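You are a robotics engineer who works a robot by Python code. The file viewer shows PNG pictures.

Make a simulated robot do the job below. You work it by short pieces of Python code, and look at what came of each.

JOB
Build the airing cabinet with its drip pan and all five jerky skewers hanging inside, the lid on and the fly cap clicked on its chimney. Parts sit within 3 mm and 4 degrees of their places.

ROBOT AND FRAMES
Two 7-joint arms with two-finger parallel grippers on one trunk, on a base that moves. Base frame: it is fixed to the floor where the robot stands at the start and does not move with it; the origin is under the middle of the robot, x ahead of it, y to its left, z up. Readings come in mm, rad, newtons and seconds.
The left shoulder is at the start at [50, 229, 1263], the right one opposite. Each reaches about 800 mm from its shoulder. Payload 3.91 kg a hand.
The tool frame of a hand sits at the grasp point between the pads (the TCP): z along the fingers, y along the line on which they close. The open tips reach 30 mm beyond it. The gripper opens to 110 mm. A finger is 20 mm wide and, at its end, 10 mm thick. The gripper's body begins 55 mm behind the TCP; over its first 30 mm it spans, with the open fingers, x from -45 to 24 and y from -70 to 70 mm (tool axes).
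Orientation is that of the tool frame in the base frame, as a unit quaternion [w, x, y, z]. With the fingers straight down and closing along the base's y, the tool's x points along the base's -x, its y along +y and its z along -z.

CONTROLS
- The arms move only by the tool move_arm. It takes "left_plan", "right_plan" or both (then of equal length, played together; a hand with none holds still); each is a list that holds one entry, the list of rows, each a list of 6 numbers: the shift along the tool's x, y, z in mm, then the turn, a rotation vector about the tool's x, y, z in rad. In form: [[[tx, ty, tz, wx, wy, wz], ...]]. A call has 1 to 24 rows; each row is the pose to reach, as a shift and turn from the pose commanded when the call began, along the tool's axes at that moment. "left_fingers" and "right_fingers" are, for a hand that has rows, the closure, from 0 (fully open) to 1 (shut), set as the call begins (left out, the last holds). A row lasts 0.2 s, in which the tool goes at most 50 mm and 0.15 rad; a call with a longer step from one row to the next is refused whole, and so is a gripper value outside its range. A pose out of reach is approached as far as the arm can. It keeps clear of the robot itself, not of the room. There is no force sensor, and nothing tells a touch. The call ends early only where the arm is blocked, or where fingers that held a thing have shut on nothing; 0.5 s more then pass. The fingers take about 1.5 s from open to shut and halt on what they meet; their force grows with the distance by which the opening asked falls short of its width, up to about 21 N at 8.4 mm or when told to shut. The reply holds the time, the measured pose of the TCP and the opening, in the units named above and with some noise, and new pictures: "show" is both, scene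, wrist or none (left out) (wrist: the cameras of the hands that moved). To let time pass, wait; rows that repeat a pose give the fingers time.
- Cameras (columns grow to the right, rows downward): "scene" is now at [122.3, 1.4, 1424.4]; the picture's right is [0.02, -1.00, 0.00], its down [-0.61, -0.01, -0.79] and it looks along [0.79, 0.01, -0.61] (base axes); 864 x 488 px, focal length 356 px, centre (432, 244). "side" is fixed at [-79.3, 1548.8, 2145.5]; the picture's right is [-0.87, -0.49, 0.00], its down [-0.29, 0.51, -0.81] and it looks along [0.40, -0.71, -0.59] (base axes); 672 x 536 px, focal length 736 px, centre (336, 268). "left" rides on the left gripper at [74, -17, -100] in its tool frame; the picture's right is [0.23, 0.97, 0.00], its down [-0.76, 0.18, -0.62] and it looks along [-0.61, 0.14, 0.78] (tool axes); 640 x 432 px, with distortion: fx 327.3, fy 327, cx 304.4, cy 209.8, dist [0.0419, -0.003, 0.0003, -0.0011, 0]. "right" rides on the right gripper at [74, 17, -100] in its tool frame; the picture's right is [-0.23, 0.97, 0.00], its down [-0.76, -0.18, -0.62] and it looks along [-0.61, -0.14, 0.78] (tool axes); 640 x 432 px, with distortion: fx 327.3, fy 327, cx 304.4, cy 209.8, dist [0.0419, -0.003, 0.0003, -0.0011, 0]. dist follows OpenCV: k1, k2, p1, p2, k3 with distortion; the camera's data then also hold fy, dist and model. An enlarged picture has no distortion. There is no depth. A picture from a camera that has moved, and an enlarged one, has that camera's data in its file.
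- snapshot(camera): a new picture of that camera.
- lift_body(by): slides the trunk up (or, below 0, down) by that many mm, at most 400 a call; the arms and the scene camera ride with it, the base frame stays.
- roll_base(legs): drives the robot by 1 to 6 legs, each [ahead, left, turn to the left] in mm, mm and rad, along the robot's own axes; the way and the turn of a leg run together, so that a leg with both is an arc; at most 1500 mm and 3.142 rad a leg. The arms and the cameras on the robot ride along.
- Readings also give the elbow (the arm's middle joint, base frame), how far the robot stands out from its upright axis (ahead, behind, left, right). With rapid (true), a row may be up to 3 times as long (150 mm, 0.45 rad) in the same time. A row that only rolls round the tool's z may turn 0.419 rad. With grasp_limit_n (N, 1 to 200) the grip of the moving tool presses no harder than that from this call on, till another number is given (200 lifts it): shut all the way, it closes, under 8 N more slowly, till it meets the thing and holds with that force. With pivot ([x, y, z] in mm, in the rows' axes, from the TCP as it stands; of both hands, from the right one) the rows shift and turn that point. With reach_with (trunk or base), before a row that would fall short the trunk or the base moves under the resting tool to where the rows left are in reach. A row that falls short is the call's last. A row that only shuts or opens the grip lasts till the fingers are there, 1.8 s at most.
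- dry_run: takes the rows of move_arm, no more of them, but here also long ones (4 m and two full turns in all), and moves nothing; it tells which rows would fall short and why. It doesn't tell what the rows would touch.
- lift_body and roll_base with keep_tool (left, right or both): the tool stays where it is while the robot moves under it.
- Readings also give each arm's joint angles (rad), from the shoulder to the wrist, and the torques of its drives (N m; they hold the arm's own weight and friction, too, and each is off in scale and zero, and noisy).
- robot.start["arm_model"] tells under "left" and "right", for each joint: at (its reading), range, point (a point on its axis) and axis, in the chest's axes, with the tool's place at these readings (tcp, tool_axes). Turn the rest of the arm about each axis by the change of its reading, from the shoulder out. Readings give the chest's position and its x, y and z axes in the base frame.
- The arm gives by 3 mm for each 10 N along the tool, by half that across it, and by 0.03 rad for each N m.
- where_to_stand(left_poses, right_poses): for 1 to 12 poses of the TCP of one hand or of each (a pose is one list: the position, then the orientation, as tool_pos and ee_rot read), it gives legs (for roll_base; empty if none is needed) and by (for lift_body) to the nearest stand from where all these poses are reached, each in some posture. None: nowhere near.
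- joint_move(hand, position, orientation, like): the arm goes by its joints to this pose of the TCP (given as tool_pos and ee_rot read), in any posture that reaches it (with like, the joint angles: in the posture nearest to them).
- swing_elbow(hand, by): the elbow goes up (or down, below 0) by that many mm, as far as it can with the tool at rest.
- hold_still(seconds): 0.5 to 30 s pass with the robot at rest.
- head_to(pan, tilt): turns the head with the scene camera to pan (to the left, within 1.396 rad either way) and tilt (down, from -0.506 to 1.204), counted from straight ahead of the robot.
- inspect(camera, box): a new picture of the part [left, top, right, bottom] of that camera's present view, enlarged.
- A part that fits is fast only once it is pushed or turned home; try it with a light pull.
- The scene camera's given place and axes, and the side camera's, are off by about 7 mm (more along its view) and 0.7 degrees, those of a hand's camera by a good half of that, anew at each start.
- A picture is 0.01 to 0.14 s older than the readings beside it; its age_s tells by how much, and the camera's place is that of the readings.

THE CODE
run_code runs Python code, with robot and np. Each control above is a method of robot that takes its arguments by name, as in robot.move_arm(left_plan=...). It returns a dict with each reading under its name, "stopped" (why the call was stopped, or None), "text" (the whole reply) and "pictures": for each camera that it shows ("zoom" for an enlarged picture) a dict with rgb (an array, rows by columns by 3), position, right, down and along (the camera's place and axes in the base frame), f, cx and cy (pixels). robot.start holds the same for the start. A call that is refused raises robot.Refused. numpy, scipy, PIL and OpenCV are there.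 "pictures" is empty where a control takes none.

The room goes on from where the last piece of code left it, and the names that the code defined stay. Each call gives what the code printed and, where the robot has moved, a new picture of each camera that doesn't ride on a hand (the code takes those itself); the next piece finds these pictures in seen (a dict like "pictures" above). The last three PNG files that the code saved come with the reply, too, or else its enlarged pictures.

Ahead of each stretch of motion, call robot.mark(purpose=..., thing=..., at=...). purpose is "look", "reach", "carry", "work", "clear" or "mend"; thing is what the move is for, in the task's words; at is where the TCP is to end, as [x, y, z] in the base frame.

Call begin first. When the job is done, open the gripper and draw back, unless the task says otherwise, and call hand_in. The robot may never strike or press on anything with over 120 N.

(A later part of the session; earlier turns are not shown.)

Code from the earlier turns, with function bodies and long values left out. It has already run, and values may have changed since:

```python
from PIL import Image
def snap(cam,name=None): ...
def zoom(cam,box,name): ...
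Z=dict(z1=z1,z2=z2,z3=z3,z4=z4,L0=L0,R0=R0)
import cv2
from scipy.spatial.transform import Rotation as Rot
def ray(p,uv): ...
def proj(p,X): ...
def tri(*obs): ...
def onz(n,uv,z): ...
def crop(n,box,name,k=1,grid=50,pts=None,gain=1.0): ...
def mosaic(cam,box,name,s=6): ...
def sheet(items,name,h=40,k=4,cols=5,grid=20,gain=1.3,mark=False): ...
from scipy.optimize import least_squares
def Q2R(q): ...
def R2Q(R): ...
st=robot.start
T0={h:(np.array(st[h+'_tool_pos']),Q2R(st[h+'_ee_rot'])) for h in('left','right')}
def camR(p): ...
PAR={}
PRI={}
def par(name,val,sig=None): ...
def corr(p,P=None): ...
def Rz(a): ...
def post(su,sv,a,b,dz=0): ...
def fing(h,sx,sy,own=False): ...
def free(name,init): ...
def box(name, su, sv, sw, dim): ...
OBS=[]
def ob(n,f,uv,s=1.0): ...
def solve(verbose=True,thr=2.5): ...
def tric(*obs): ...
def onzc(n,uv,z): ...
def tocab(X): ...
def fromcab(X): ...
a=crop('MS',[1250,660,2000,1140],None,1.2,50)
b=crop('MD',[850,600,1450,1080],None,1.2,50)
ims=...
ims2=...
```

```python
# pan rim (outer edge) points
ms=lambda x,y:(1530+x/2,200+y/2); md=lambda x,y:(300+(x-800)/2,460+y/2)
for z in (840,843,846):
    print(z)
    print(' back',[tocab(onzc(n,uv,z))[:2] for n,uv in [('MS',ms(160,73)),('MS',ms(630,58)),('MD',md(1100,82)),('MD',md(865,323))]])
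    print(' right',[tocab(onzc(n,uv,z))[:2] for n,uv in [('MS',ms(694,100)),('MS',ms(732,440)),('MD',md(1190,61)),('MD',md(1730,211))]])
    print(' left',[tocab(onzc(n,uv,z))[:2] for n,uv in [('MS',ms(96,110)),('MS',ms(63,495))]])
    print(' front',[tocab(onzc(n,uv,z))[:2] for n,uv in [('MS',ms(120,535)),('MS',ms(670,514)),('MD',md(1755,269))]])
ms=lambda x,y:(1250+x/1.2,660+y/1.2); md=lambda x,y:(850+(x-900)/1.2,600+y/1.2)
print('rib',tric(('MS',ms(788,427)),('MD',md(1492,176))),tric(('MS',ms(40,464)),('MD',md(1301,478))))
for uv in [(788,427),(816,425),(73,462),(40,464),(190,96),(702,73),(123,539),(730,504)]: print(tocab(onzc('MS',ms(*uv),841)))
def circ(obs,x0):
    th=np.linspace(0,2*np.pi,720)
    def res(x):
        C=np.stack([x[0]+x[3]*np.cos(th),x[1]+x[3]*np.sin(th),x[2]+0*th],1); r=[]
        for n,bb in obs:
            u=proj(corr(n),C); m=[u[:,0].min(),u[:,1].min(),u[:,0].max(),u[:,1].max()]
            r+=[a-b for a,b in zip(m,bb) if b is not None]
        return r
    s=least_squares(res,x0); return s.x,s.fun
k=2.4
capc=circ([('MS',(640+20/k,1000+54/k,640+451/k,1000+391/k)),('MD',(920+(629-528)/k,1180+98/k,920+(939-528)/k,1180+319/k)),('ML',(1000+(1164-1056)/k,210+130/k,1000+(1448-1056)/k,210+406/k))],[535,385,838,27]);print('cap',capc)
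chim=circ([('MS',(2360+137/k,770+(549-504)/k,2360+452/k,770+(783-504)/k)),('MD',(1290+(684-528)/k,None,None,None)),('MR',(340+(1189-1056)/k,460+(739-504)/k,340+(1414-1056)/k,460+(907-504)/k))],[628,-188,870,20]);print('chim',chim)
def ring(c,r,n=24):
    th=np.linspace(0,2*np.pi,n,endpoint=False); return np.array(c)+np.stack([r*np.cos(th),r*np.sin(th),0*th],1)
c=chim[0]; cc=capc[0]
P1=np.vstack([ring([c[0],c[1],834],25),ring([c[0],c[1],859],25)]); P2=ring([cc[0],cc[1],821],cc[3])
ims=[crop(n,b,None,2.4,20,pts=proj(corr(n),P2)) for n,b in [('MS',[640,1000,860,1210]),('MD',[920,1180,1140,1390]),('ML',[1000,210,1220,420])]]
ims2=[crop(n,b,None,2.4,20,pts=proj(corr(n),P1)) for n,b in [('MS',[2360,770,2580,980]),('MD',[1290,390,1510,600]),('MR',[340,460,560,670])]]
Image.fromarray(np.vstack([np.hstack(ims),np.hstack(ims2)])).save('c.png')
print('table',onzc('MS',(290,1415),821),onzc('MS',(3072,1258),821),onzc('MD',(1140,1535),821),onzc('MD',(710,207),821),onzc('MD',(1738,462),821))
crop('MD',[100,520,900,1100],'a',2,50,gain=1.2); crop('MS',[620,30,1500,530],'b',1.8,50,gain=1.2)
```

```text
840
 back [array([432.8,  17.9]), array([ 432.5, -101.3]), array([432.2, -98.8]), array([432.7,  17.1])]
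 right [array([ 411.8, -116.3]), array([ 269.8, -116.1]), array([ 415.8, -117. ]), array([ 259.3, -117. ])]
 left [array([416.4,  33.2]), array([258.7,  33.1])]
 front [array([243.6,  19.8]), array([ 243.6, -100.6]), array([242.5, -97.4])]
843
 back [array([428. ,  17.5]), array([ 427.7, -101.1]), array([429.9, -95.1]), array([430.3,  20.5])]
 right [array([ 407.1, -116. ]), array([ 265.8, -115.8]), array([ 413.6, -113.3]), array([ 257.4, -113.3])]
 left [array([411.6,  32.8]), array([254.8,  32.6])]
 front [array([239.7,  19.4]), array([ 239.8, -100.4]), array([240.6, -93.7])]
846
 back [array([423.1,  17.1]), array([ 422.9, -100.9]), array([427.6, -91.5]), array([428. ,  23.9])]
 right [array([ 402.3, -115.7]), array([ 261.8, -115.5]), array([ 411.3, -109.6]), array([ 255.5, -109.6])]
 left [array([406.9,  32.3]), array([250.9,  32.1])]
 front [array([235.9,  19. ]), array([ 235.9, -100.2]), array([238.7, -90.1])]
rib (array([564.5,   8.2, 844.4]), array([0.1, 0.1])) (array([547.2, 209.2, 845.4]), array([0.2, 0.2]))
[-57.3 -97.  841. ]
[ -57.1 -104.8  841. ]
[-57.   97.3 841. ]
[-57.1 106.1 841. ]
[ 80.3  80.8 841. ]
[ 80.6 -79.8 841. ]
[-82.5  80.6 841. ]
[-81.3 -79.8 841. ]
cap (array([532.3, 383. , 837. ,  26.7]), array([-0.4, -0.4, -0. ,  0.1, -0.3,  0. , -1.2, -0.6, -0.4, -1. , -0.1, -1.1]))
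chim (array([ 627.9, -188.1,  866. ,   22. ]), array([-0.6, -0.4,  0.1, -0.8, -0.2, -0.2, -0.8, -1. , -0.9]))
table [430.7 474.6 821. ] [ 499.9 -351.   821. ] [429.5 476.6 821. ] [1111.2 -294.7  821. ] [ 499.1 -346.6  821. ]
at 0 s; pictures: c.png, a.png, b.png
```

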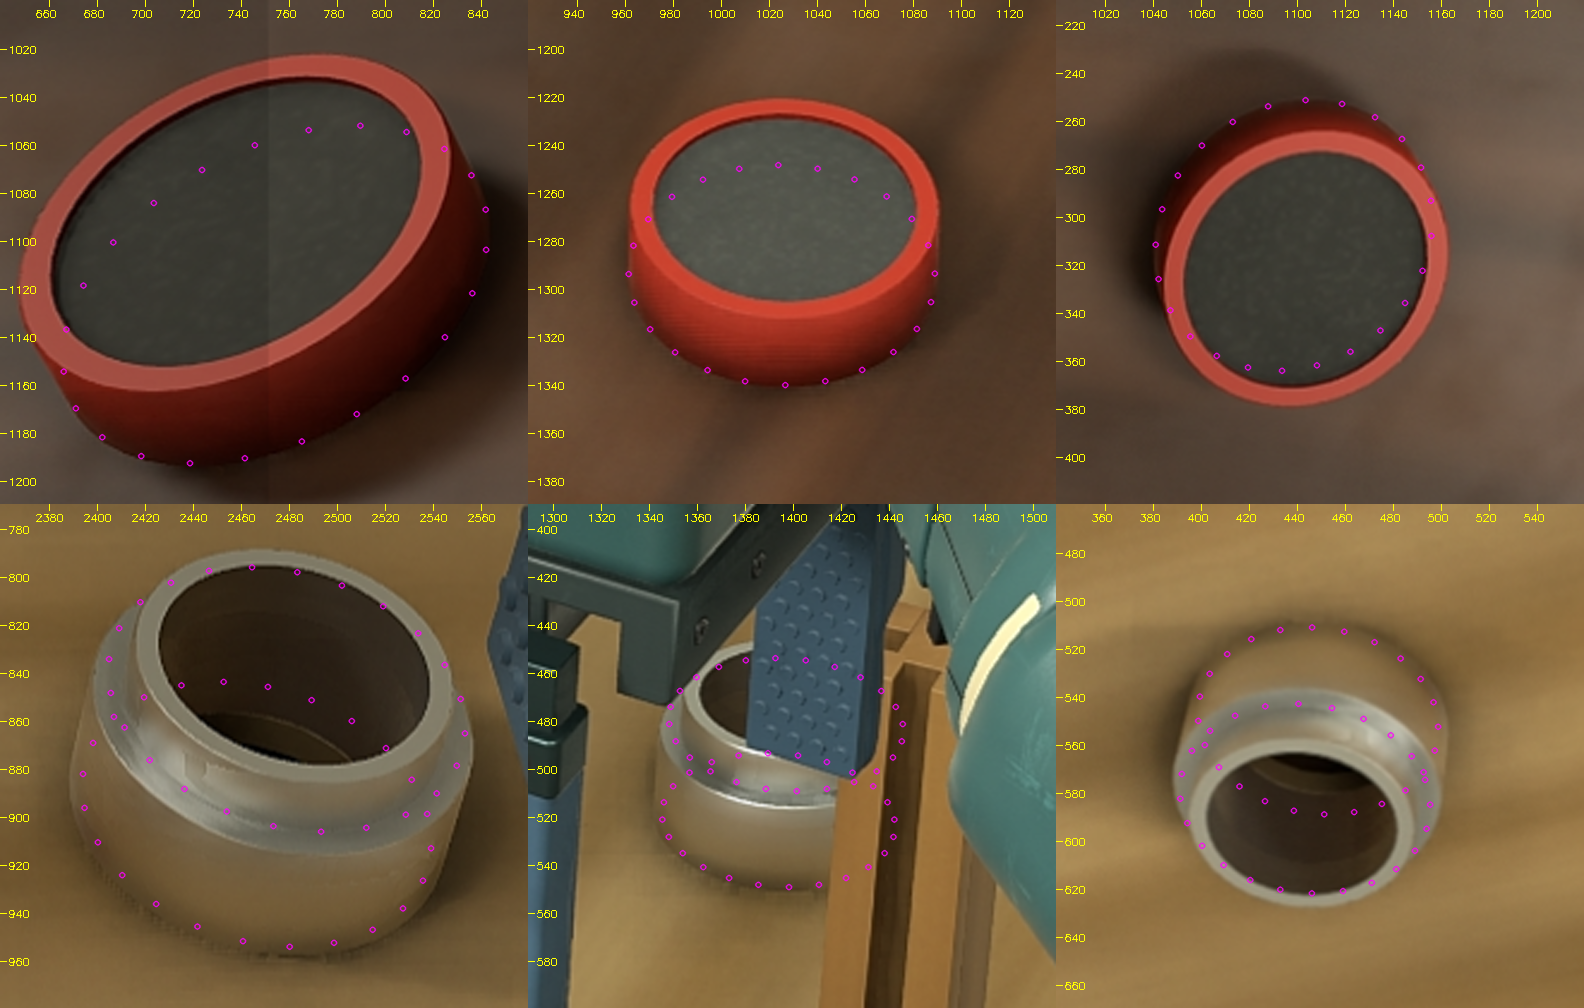

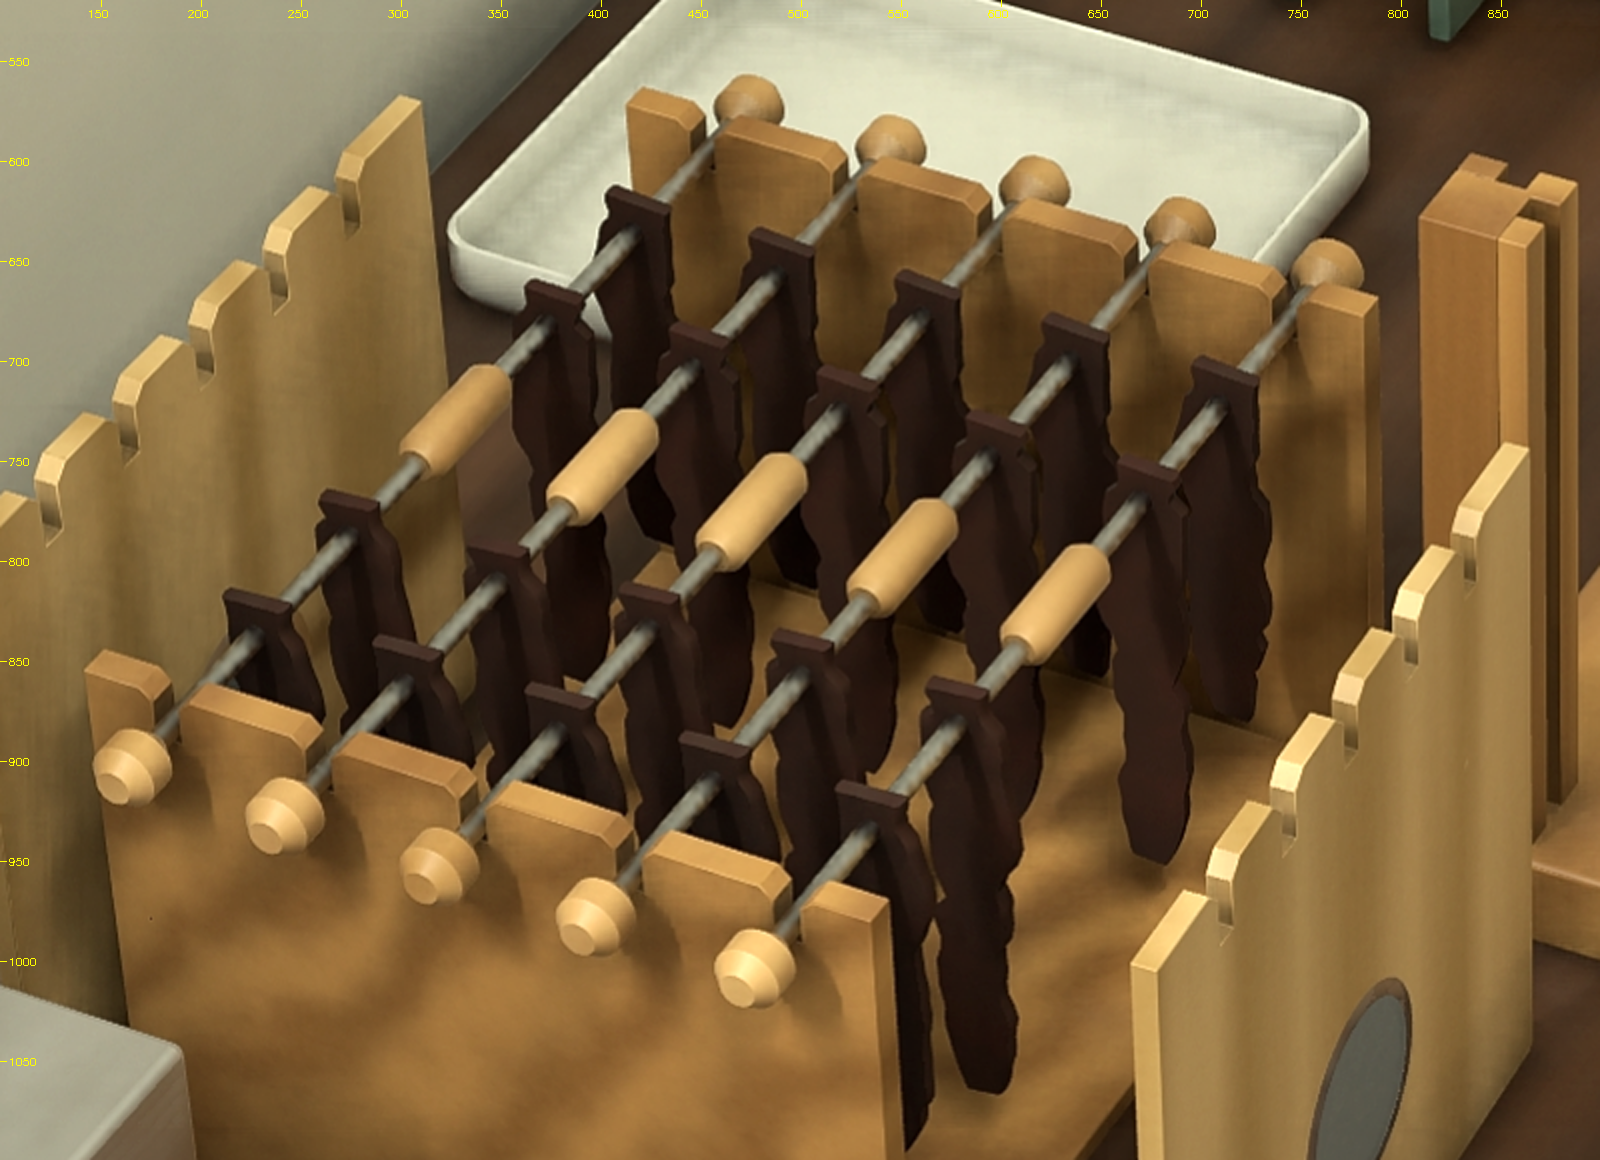

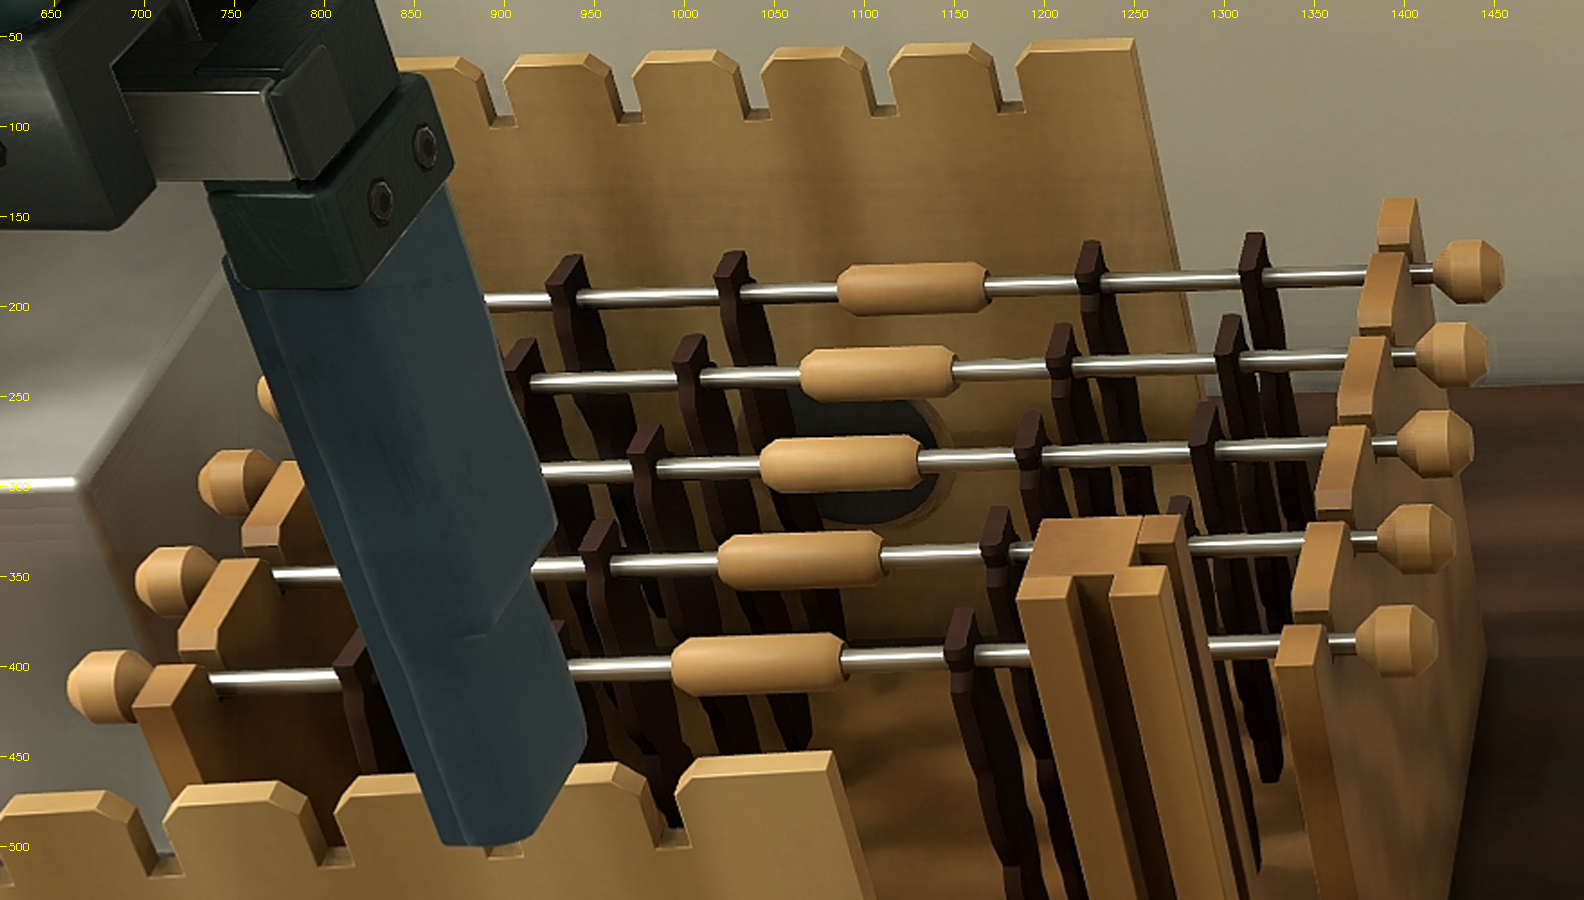

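```python
ms=lambda x,y:(620+x/1.8,30+y/1.8); md=lambda x,y:(100+x/2,520+y/2)
SK=[]
for a,b,c,d,e in [((759,664),(1055,604),(1397,641),(1328,271),(755,968)),((801,560),(902,558),(1416,538),(1180,230),(595,917)),((841,463),(751,511),(1435,443),(1035,188),(439,866)),((879,373),(602,466),(1452,354),(891,147),(285,816)),((914,289),(456,421),(1469,271),(749,106),(132,768))]:
    m,r=tric(('MS',ms(*a)),('MD',md(*b))); kr,r2=tric(('MS',ms(*c)),('MD',md(*d))); kl=onzc('MD',md(*e),m[2])
    SK.append(m); print(m,tocab(m),r,tocab(kr),r2,tocab(kl))
print('strip bottom', [tocab(onzc('MD',md(1155,862),z)) for z in (835,845,855)], tocab(onzc('MD',md(1143,503),948)))
def onplane(n,uv,X0,nrm):
    o,d=ray(corr(n),uv); return o+d*np.dot(np.array(X0)-o,nrm)/np.dot(d,nrm)
w=PAR['w1']; Rw=Rz(w[3])
for uv in [(150,878),(185,877),(320,868),(354,867),(488,858),(523,857),(657,848),(691,847),(674,798),(692,774),(615,780),(644,801)]:
    print(Rw.T@(onplane('MS',ms(*uv),w[:3]+Rw@[-3,0,0],Rw[:,0])-w[:3]))
print('post foot',tric(('MS',(1946,1148)),('MD',(1441,760))))
def Rdown(yaw,tilt=None):
    return Rz(yaw)@np.diag([-1.,1,-1])
cy=PAR['cab'][3]
def pose(p,R): return [float(x) for x in p]+R2Q(R)
for s in (1,-1):
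    r=robot.where_to_stand(left_poses=[pose([941,387,990],Rdown(cy+s*np.pi/2)),pose(fromcab([0,118,1190]),Rdown(cy)),pose(fromcab([0,-118,1190]),Rdown(cy))]); print(r['text'])
r=robot.where_to_stand(left_poses=[pose(fromcab([243,-42,856]),Rdown(cy-np.pi/2))]); print(r['text'])
r=robot.dry_run(left_plan=[[[-100,0,0,0,0,0],[-300,0,100,0,0,0]]]); print(r)
```

```text
[757.4 332.3 947.8] [159.5 209.9 947.8] [0. 0.] [159.2  79.3 948.3] [0.3 0.3] [159.6 339.9 947.8]
[794.6 335.6 947.8] [196.9 210.  947.8] [0. 0.] [196.8  79.6 948.3] [0.1 0.1] [197.1 340.1 947.8]
[832.  338.6 948. ] [234.4 209.9 948. ] [0.1 0.1] [234.1  79.4 948.3] [0.2 0.2] [234.4 340.1 948. ]
[869.4 341.6 947.8] [271.9 209.8 947.8] [0.1 0.1] [271.6  79.5 948.3] [0.2 0.2] [271.8 339.9 947.8]
[906.5 344.6 947.9] [309.2 209.7 947.9] [0.1 0.1] [309.2  79.3 948.2] [0.3 0.3] [309.1 340.3 947.9]
strip bottom [array([164.5, 161.2, 835. ]), array([158.8, 171.3, 845. ]), array([153.2, 181.5, 855. ])] [158.5 171.1 948. ]
[ -3.   32.8 -16.2]
[ -3.   26.8 -16.5]
[ -3.    2.9 -16.2]
[ -3.   -3.  -16.4]
[ -3.  -26.9 -16. ]
[ -3.  -33.  -16.3]
[ -3. -57. -16.]
[ -3.  -63.  -16.2]
[ -3.  -62.9  -4.7]
[ -3.  -67.3   0.5]
[ -3.  -53.7   0.1]
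[ -3.  -57.5  -5. ]
post foot (array([517.8,  -4.8, 843.7]), array([1.9, 1.9]))
legs: [[300.0, 0.0, 0.0], [0.0, 0.0, -0.262]]
by: -100.0
legs: [[300.0, 0.0, 0.0], [0.0, 0.0, -0.262]]
by: -100.0
legs: [[300.0, 0.0, 0.0], [0.0, 0.0, -0.262]]
by: -100.0
{'stopped': None, 'text': 'left hand would fall short: row 2 (row 2: joint 7 at its end (1 is at the shoulder); short by 122.0 mm and 0.0 rad; no clear posture reaches the last pose from here; it does with the base 200.0 mm ahead and 0.0 to the left; with reach_with the robot looks for a place from which the rows are in reach)', 'left hand would fall short': 'row 2 (row 2: joint 7 at its end (1 is at the shoulder); short by 122.0 mm and 0.0 rad; no clear posture reaches the last pose from here; it does with the base 200.0 mm ahead and 0.0 to the left; with reach_with the robot looks for a place from which the rows are in reach)', 'pictures': {}}
at 0 s; pictures: scene, side
```

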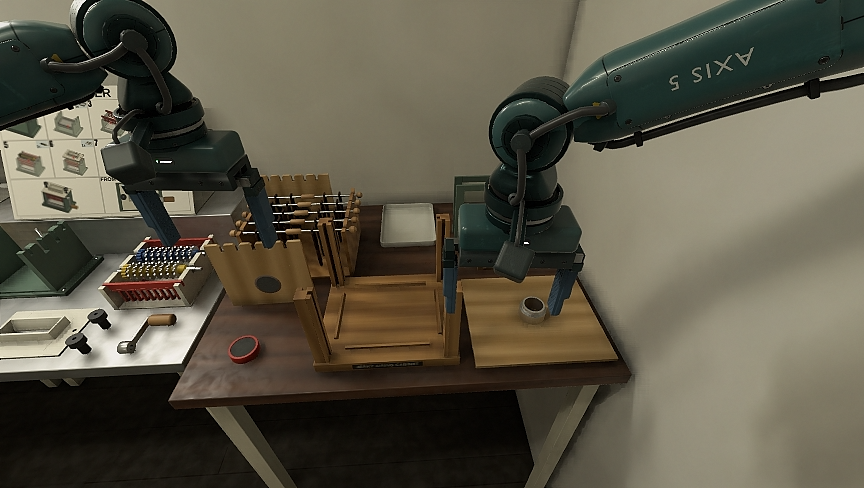

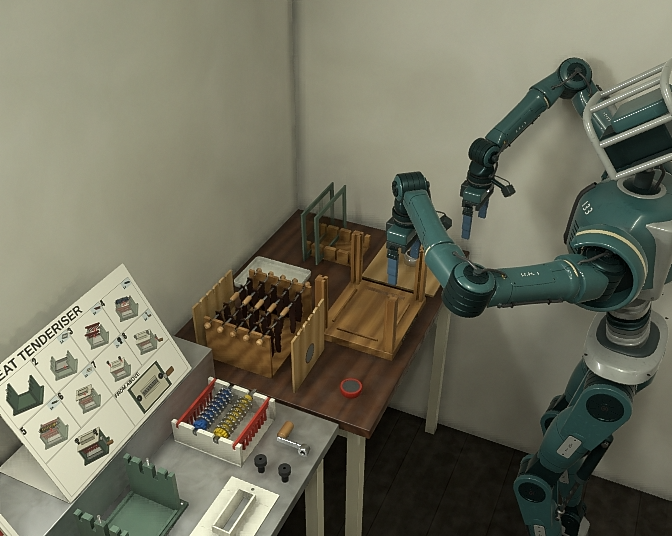

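```python
zoom('side',[470,250,672,536],'body')
a=crop('MS',[2200,400,2540,740],None,2,50,gain=1.8); b=crop('MD',[1640,0,1980,340],None,2,50,gain=1.5)
Image.fromarray(np.hstack([a,b])).save('a.png')
robot.mark(purpose='look',thing='airing cabinet and table',at=[459,272,1181])
r=robot.head_to(pan=0.0,tilt=0.95); print(r['text'])
```

```text
t: 1.2
left_tool_pos: [459.5, 272.1, 1181.4]
left_ee_rot: [0.0, -0.001, 1.0, -0.001]
left_finger_gap: 110.0
left_joint angles: [1.789, 0.949, -1.518, 1.731, -1.407, 1.777, -2.339]
left_joint torques: [11.43, -0.73, 5.82, -0.5, 0.03, 0.11, 0.01]
left_elbow: [239.5, 467.1, 1305.3]
right_tool_pos: [411.6, -67.0, 1126.5]
right_ee_rot: [0.0, 0.001, 1.0, 0.001]
right_finger_gap: 109.9
right_joint angles: [2.3, 0.288, -2.262, 1.852, -0.929, 1.052, -2.004]
right_joint torques: [11.81, -0.12, 4.91, -3.63, -0.06, 0.18, -0.03]
right_elbow: [280.6, -303.8, 1455.9]
trunk travel left (down, up): [-483.0, 20.0]
robot x, y, heading: [-0.2, 1.5, -0.003]
stands out: [508.0, 295.0, 533.0, 368.0]
chest position: [-0.9, -0.3, 1263.0]
chest axes: [[1.0, 0.0, 0.0], [0.0, 1.0, 0.0], [0.0, 0.0, 1.0]]
head pan, tilt: [-0.002, 0.951]
at 1 s; pictures: scene, side, body.png, a.png
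```

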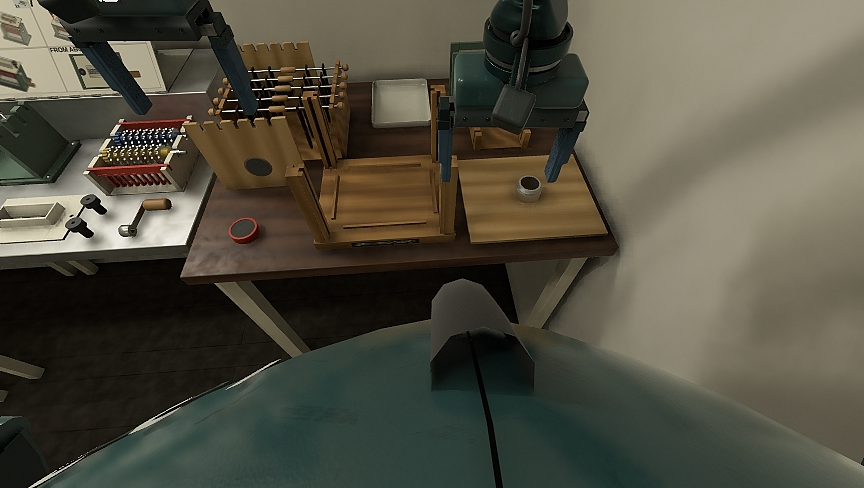

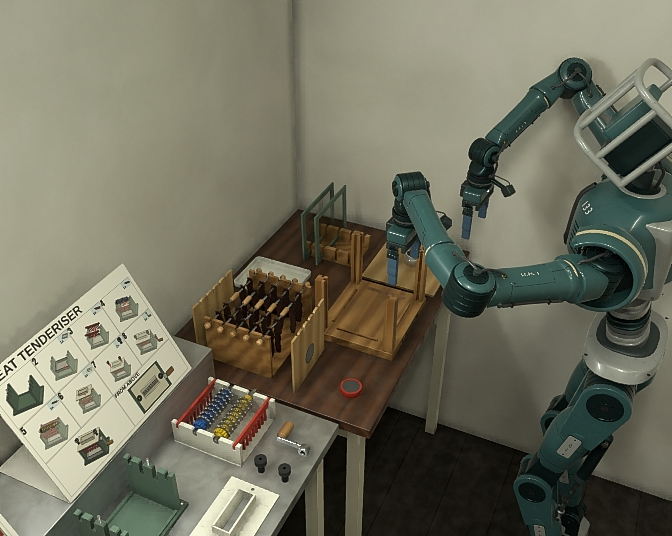

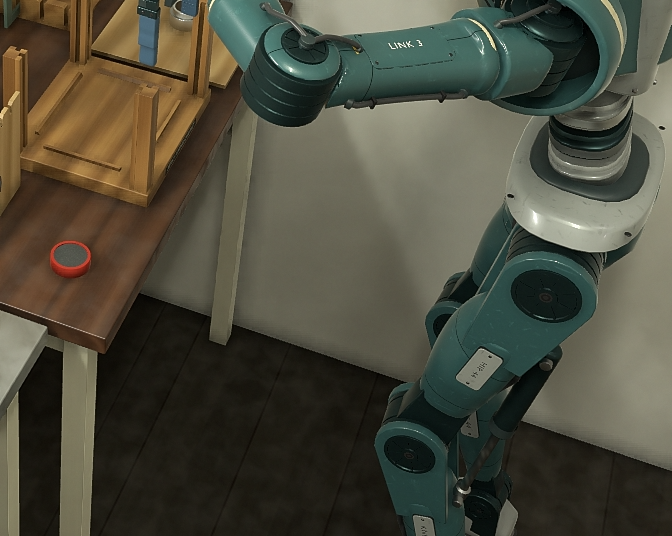

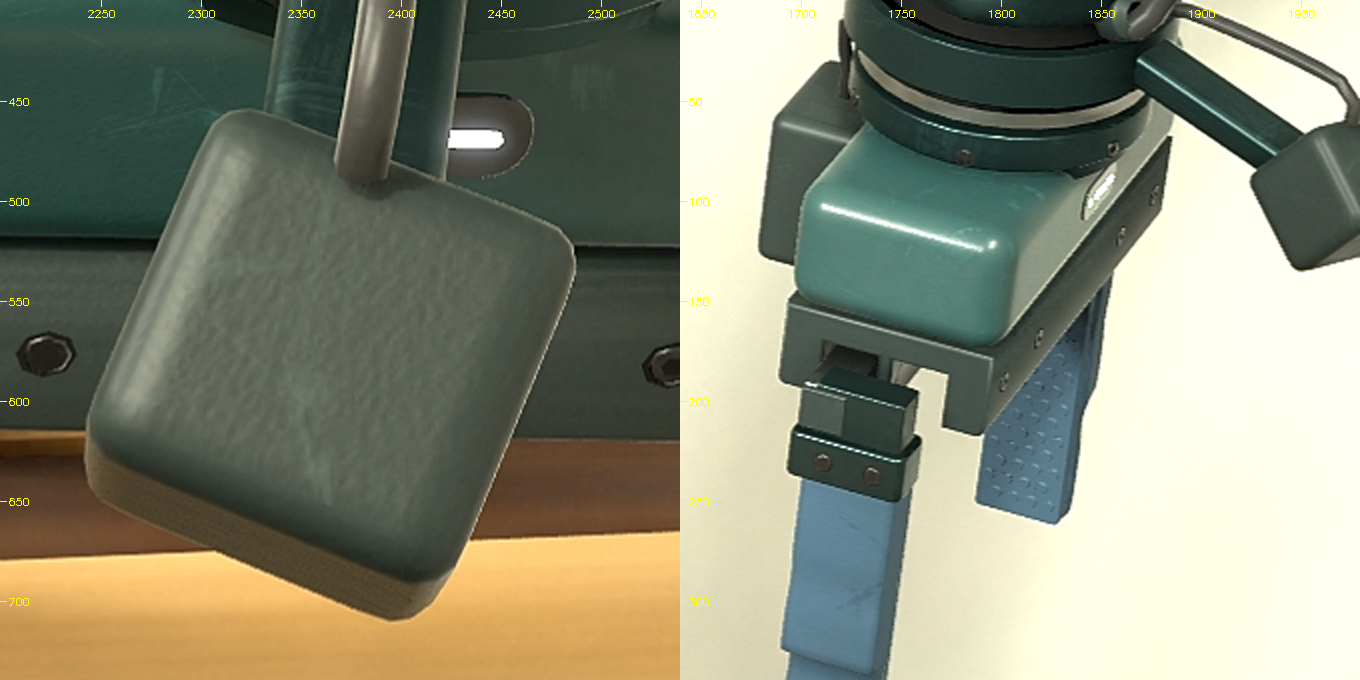

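```python
from scipy.spatial.transform import Slerp
print({a:b for a,b in seen['scene'].items() if a!='rgb'})
S={k:v for k,v in r.items()}
def upd(r):
    for k,v in r.items():
        if k!='pictures': S[k]=v
    return r
def cur(h): return np.array(S[h+'_tool_pos'],float),Q2R(S[h+'_ee_rot'])
def torows(T,poses):
    p0,R0=T
    return [[float(x) for x in np.r_[R0.T@(p-p0),Rot.from_matrix(R0.T@R).as_rotvec()]] for p,R in poses]
def C(u,v,z,yawdeg,tu=0,tv=0):
    return fromcab([u,v,z]),Rz(PAR['cab'][3])@Rot.from_rotvec(np.radians([tu,tv,0])).as_matrix()@Rdown(np.radians(yawdeg))
def fake(stand,T):
    b=fromcab([stand[0],stand[1],0]); Rb=Rz(PAR['cab'][3]+stand[2])
    return Rb.T@(T[0]-b),Rb.T@T[1]
def dry(h,poses):
    return robot.dry_run(**{h+'_plan':[torows(cur(h),poses)]})['text']
SB=(-385,20,0.25); SA=(-335,160,-0.25)
seq=[C(150,-20,1100,-45),C(243,-42,1000,-90),C(243,-42,856,-90),C(243,-42,1080,-90),C(120,30,1080,-135),C(0,94,1080,-180),C(0,94,878,-180),C(0,94,1080,-180),C(150,-100,1080,-225),C(299,-274,1080,-270),C(299,-274,1005,-270),C(299,-274,1210,-270),C(98,0,1210,-270),C(98,0,1020,-270),C(255,-274,1100,-270),C(-98,0,1210,-270),C(-98,0,1020,-270)]
print(dry('right',[fake(SB,T) for T in seq]))
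seq=[C(100,280,1100,45),C(67,257,1000,90),C(67,257,1210,90),C(0,-118,1210,180),C(0,-118,1020,180),C(0,-118,1080,180),C(347,249,1080,90),C(347,249,1000,90),C(347,249,1210,90),C(0,118,1210,180),C(0,118,1020,180),C(0,118,1080,180),C(309,210,1080,90),C(309,210,970,90)]
print(dry('left',[fake(SA,T) for T in seq]))
seq=[C(100,280,1100,45),C(67,257,1000,90),C(67,257,1210,90),C(0,118,1210,0),C(0,118,1020,0),C(0,118,1080,0),C(159,210,970,90),C(159,210,1150,90),C(-60,0,1150,90),C(-60,0,1020,90),C(-60,279,1080,90),C(-60,279,853,90),C(-60,279,1100,90),C(0,0,1100,90)]
print(dry('left',[fake(SA,T) for T in seq]))
seq=[C(0,-200,1130,-90),C(-13,-297,1130,-180),C(-13,-297,1130,-270),C(-13,-297,866,-270),C(-13,-297,1080,-270),C(0,0,1080,-270),C(0,0,1050,-270)]
print(dry('right',[fake(SA,T) for T in seq]))
Z['D0']=dict(st['pictures']['side'],cam='side',shot='side0'); Z['S0']=dict(st['pictures']['scene'],cam='scene',shot='scene0')
print('poster',tocab(tric(('D0',(191,369)),('S0',(195,216)))[0]))
print('wall/floor',[tocab(onzc('D0',uv,0)) for uv in [(392,408),(520,447),(660,492)]],'leg',tocab(onzc('D0',(434,434),0)),tocab(onzc('S0',(206,407),790)),tocab(onzc('S0',(243,405),790)))
```

```text
{'position': array([ 106.7,   -0.1, 1399.3]), 'right': array([-0., -1.,  0.]), 'down': array([-0.8,  0. , -0.6]), 'along': array([ 0.6, -0. , -0.8]), 'f': 356.2, 'cx': 432.0, 'cy': 244.0, 'age_s': 0.052}
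right hand would fall short: row 6, 7, 8, 9, 10, 11, 12, 13, 14, 15, 16 (row 6: joint 7 at its end (1 is at the shoulder); short by 41.0 mm and 1.658 rad; another posture of the arm reaches the last pose; with reach_with the robot looks for a place from which the rows are in reach)
left hand would fall short: row 4, 5, 6, 7, 8, 9, 10, 11, 12, 13 (row 4: the arm would meet the other arm; short by 206.0 mm and 2.548 rad; another posture of the arm reaches the last pose; with reach_with the robot looks for a place from which the rows are in reach)
left hand would fall short: row 9, 10, 11, 12, 13, 14 (row 9: the arm would meet the other arm; short by 165.0 mm and 0.0 rad; the last pose is in reach with the trunk moved by -300.0 mm; with reach_with the robot looks for a place from which the rows are in reach)
right hand would fall short: row 3, 4, 5, 6, 7 (row 3: joint 7 at its end (1 is at the shoulder); short by 1.0 mm and 1.361 rad; another posture of the arm reaches the last pose; with reach_with the robot looks for a place from which the rows are in reach)
poster [267.6 477.7 930.5]
wall/floor [array([  71.6, -455.2,    0. ]), array([-434.7, -473.4,    0. ]), array([-930.1, -480.6,    0. ])] leg [-122.3 -397.6    0. ] [-152.4  328.   790. ] [-152.6  262.8  790. ]
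at 1 s; pictures: scene, side
```

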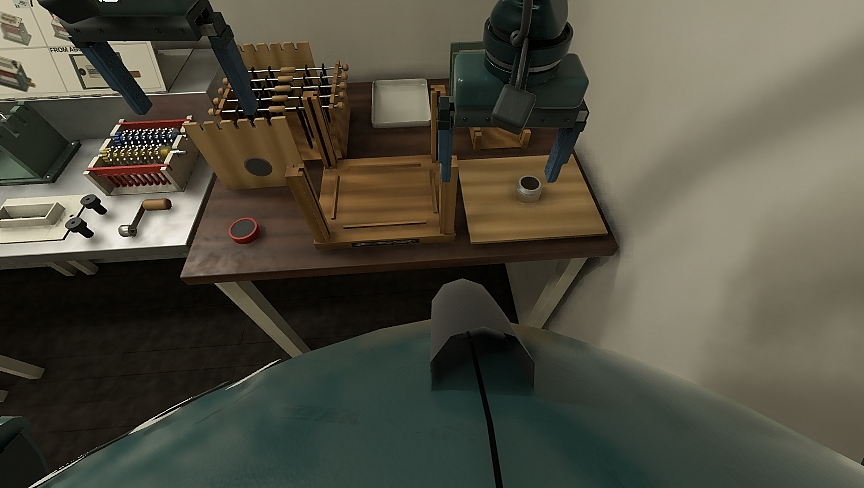

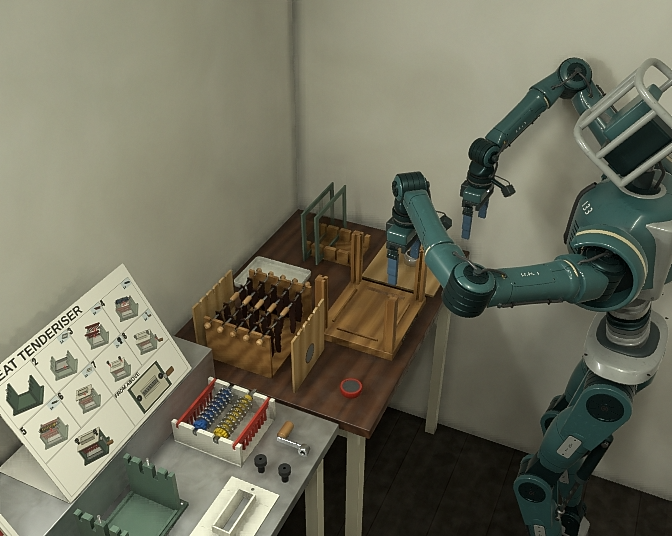

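```python
def torows(T,poses):
    p0,R0=T; out=[]; prev=np.zeros(3)
    for p,R in poses:
        w=Rot.from_matrix(R0.T@R).as_rotvec(); a=np.linalg.norm(w)
        if a>1e-6:
            w2=w*(a-2*np.pi)/a
            if np.linalg.norm(w2-prev)<np.linalg.norm(w-prev): w=w2
        prev=w; out.append([float(x) for x in np.r_[R0.T@(p-p0),w]])
    return out
seq=[C(150,-20,1100,-45),C(243,-42,1000,-90),C(243,-42,856,-90),C(243,-42,1080,-90),C(120,30,1080,-135),C(0,94,1080,-180),C(0,94,878,-180),C(0,94,1080,-180),C(150,-100,1080,-225),C(299,-274,1080,-270),C(299,-274,1005,-270),C(299,-274,1210,-270),C(98,0,1210,-270),C(98,0,1020,-270),C(255,-274,1100,-270),C(-98,0,1210,-270),C(-98,0,1020,-270)]
print(dry('right',[fake(SB,T) for T in seq]))
seq=[C(150,-20,1100,-45),C(243,-42,1000,-90),C(243,-42,856,-90),C(243,-42,1080,-90),C(120,-70,1080,-45),C(0,-94,1080,0),C(0,-94,878,0),C(0,-94,1080,0),C(150,-100,1080,-45),C(299,-274,1080,-90),C(299,-274,1005,-90),C(299,-274,1210,-90),C(98,0,1210,-90),C(98,0,1020,-90),C(255,-274,1100,-90),C(-98,0,1210,-90),C(-98,0,1020,-90)]
print(dry('right',[fake(SB,T) for T in seq]))
seq=[C(0,-200,1130,-90),C(-13,-297,1130,-180),C(-13,-297,1130,-270),C(-13,-297,866,-270),C(-13,-297,1080,-270),C(0,0,1080,-270),C(0,0,1050,-270)]
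print(dry('right',[fake(SA,T) for T in seq]))
seq=[C(100,280,1100,45),C(67,257,1000,90),C(67,257,1210,90),C(347,249,1080,90),C(347,249,1000,90),C(347,249,1210,90),C(0,218,1210,180)]
print(dry('left',[fake(SA,T) for T in seq]))
```

```text
right hand would fall short: row 17 (row 17: joint 3, 7 at its end (1 is at the shoulder); short by 41.0 mm and 0.0 rad; another posture of the arm reaches the last pose; with reach_with the robot looks for a place from which the rows are in reach)
every row is in reach
every row is in reach
every row is in reach
at 1 s; pictures: scene, side
```

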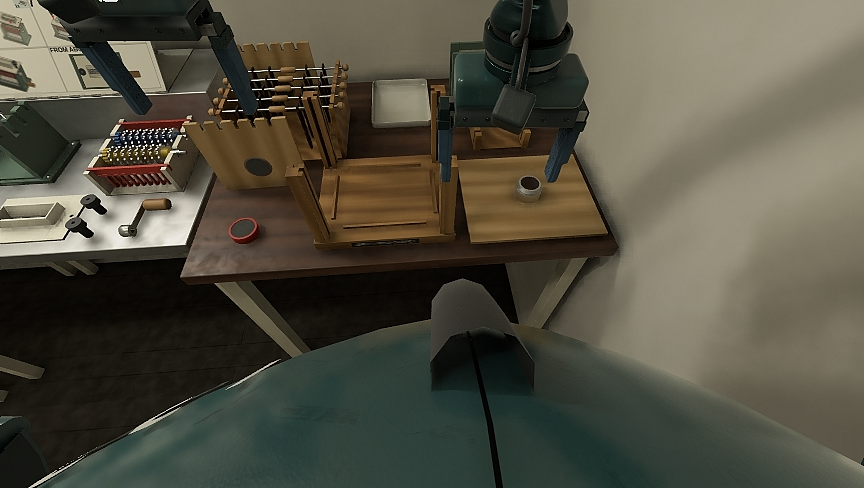

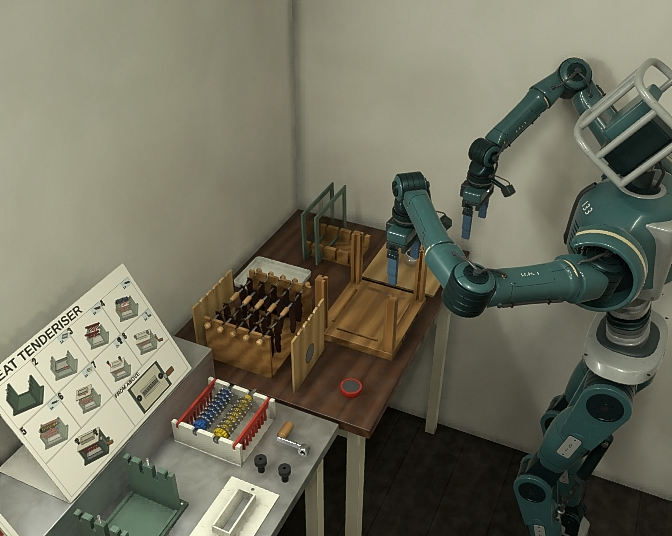

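```python
def leg_to(stand):
    x,y,h=S['robot x, y, heading']; b=fromcab([stand[0],stand[1],0]); th=PAR['cab'][3]+stand[2]-h
    d=Rz(-h-th/2)@(b-[x,y,0])/np.sinc(th/2/np.pi)
    return [float(d[0]),float(d[1]),float(th)]
def mark(purpose,thing,T): robot.mark(purpose=purpose,thing=thing,at=[float(x) for x in T[0]])
lg=leg_to(SB); print(lg)
b=fromcab([SB[0],SB[1],0]); mark('reach','drip pan',(b+Rz(PAR['cab'][3]+SB[2])@cur('right')[0],None))
r=upd(robot.roll_base(legs=[lg])); print(r['text'])
r=upd(robot.head_to(pan=-0.3,tilt=0.70))
```

```text
[244.73130014473986, 56.730945266534974, 0.3370740448883688]
t: 3.4
left_tool_pos: [565.9, 510.7, 1181.3]
left_ee_rot: [-0.001, -0.173, 0.985, 0.0]
left_finger_gap: 110.0
left_joint angles: [1.789, 0.949, -1.518, 1.731, -1.407, 1.777, -2.339]
left_joint torques: [11.5, -0.71, 5.55, -0.87, 0.07, 0.15, -0.05]
left_elbow: [293.3, 619.8, 1306.2]
right_tool_pos: [635.9, 175.2, 1127.3]
right_ee_rot: [0.001, -0.173, 0.985, 0.002]
right_finger_gap: 109.9
right_joint angles: [2.299, 0.288, -2.262, 1.852, -0.929, 1.052, -2.004]
right_joint torques: [11.98, 0.36, 4.98, -3.61, -0.04, 0.21, -0.05]
right_elbow: [596.6, -91.1, 1454.6]
trunk travel left (down, up): [-483.0, 20.0]
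robot x, y, heading: [224.1, 94.3, 0.351]
stands out: [508.0, 295.0, 533.0, 368.0]
chest position: [226.3, 97.9, 1263.8]
chest axes: [[0.9401, 0.3409, -0.0003], [-0.3409, 0.9401, -0.0002], [0.0003, 0.0003, 1.0]]
head pan, tilt: [-0.002, 0.951]
at 5 s; pictures: scene, side
```

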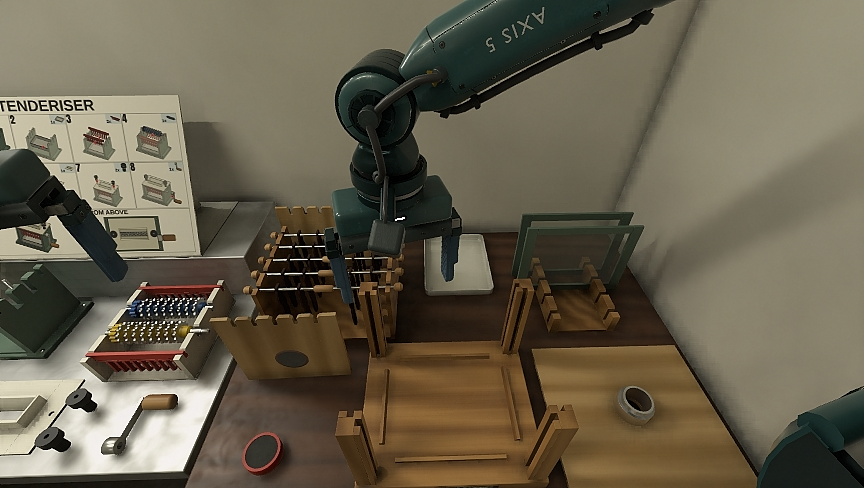

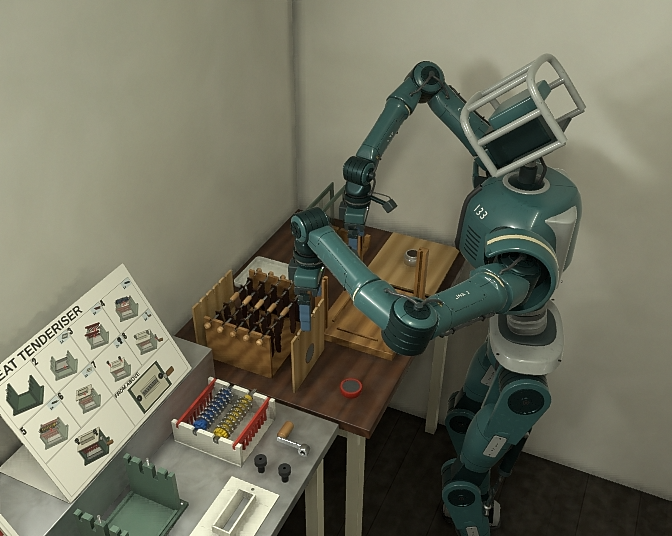

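```python
NS=[0]
def shot(cam,box,name,s=6):
    p=mosaic(cam,box,name,s); p['shot']=name; 
    p['T']={h:cur(h) for h in('left','right')}
    return p
shot('scene',[200,195,660,470],'B1')
L=[('FL',post(-1,1,0,0)),('FL',post(-1,1,26,26)),('BL',post(1,1,0,0)),('BL',post(1,1,26,26)),('BR',post(1,-1,0,0)),('BR',post(1,-1,26,26)),('FR',post(-1,-1,0,0)),('FR',post(-1,-1,26,26)),
('s1',box('s1',-1,1,0,'sd')),('s1',box('s1',-1,-1,0,'sd')),('s2',box('s2',-1,1,0,'sd')),('s2',box('s2',-1,-1,0,'sd')),('s1b',box('s1',-1,-1,1,'sd')),('s2b',box('s2',-1,1,1,'sd')),('w1',box('w1',-1,1,0,'wd')),('w1',box('w1',-1,-1,0,'wd')),('w2',box('w2',-1,1,0,'wd')),('lid',box('lid',1,1,0,'lidd'))]
def fingT(T,sx,sy): return lambda P:T[0]+T[1]@(P['fing']*[sx,sy,1])
L+=[('f',fingT(cur('right'),1,1)),('f',fingT(cur('right'),1,-1))]
def show(n,L,name='a',**k):
    it=[(n,proj(corr(n),f(PAR))[0],'%d %s'%(i,l)) for i,(l,f) in enumerate(L)]
    print([(i,np.round(x[1],1).tolist()) for i,x in enumerate(it)])
    sheet(it,name,mark=True,**k)
show('B1',L,h=32,k=5,grid=10)
crop('B1',[1800,50,2760,850],'b',1,100,gain=1.4)
```

```text
[(0, [810.4, 1447.1]), (1, [973.8, 1296.1]), (2, [964.0, 524.9]), (3, [1056.0, 599.4]), (4, [1982.2, 502.4]), (5, [1903.9, 580.1]), (6, [2276.0, 1401.6]), (7, [2093.8, 1262.9]), (8, [1969.8, 205.4]), (9, [2671.6, 193.1]), (10, [1938.2, 122.7]), (11, [2606.3, 110.8]), (12, [2488.9, 561.6]), (13, [1863.3, 487.7]), (14, [56.2, 759.6]), (15, [811.3, 723.0]), (16, [443.7, 88.1]), (17, [1988.9, 923.9]), (18, [918.1, 642.7]), (19, [1471.8, 520.2])]
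at 5 s; pictures: a.png, b.png
```

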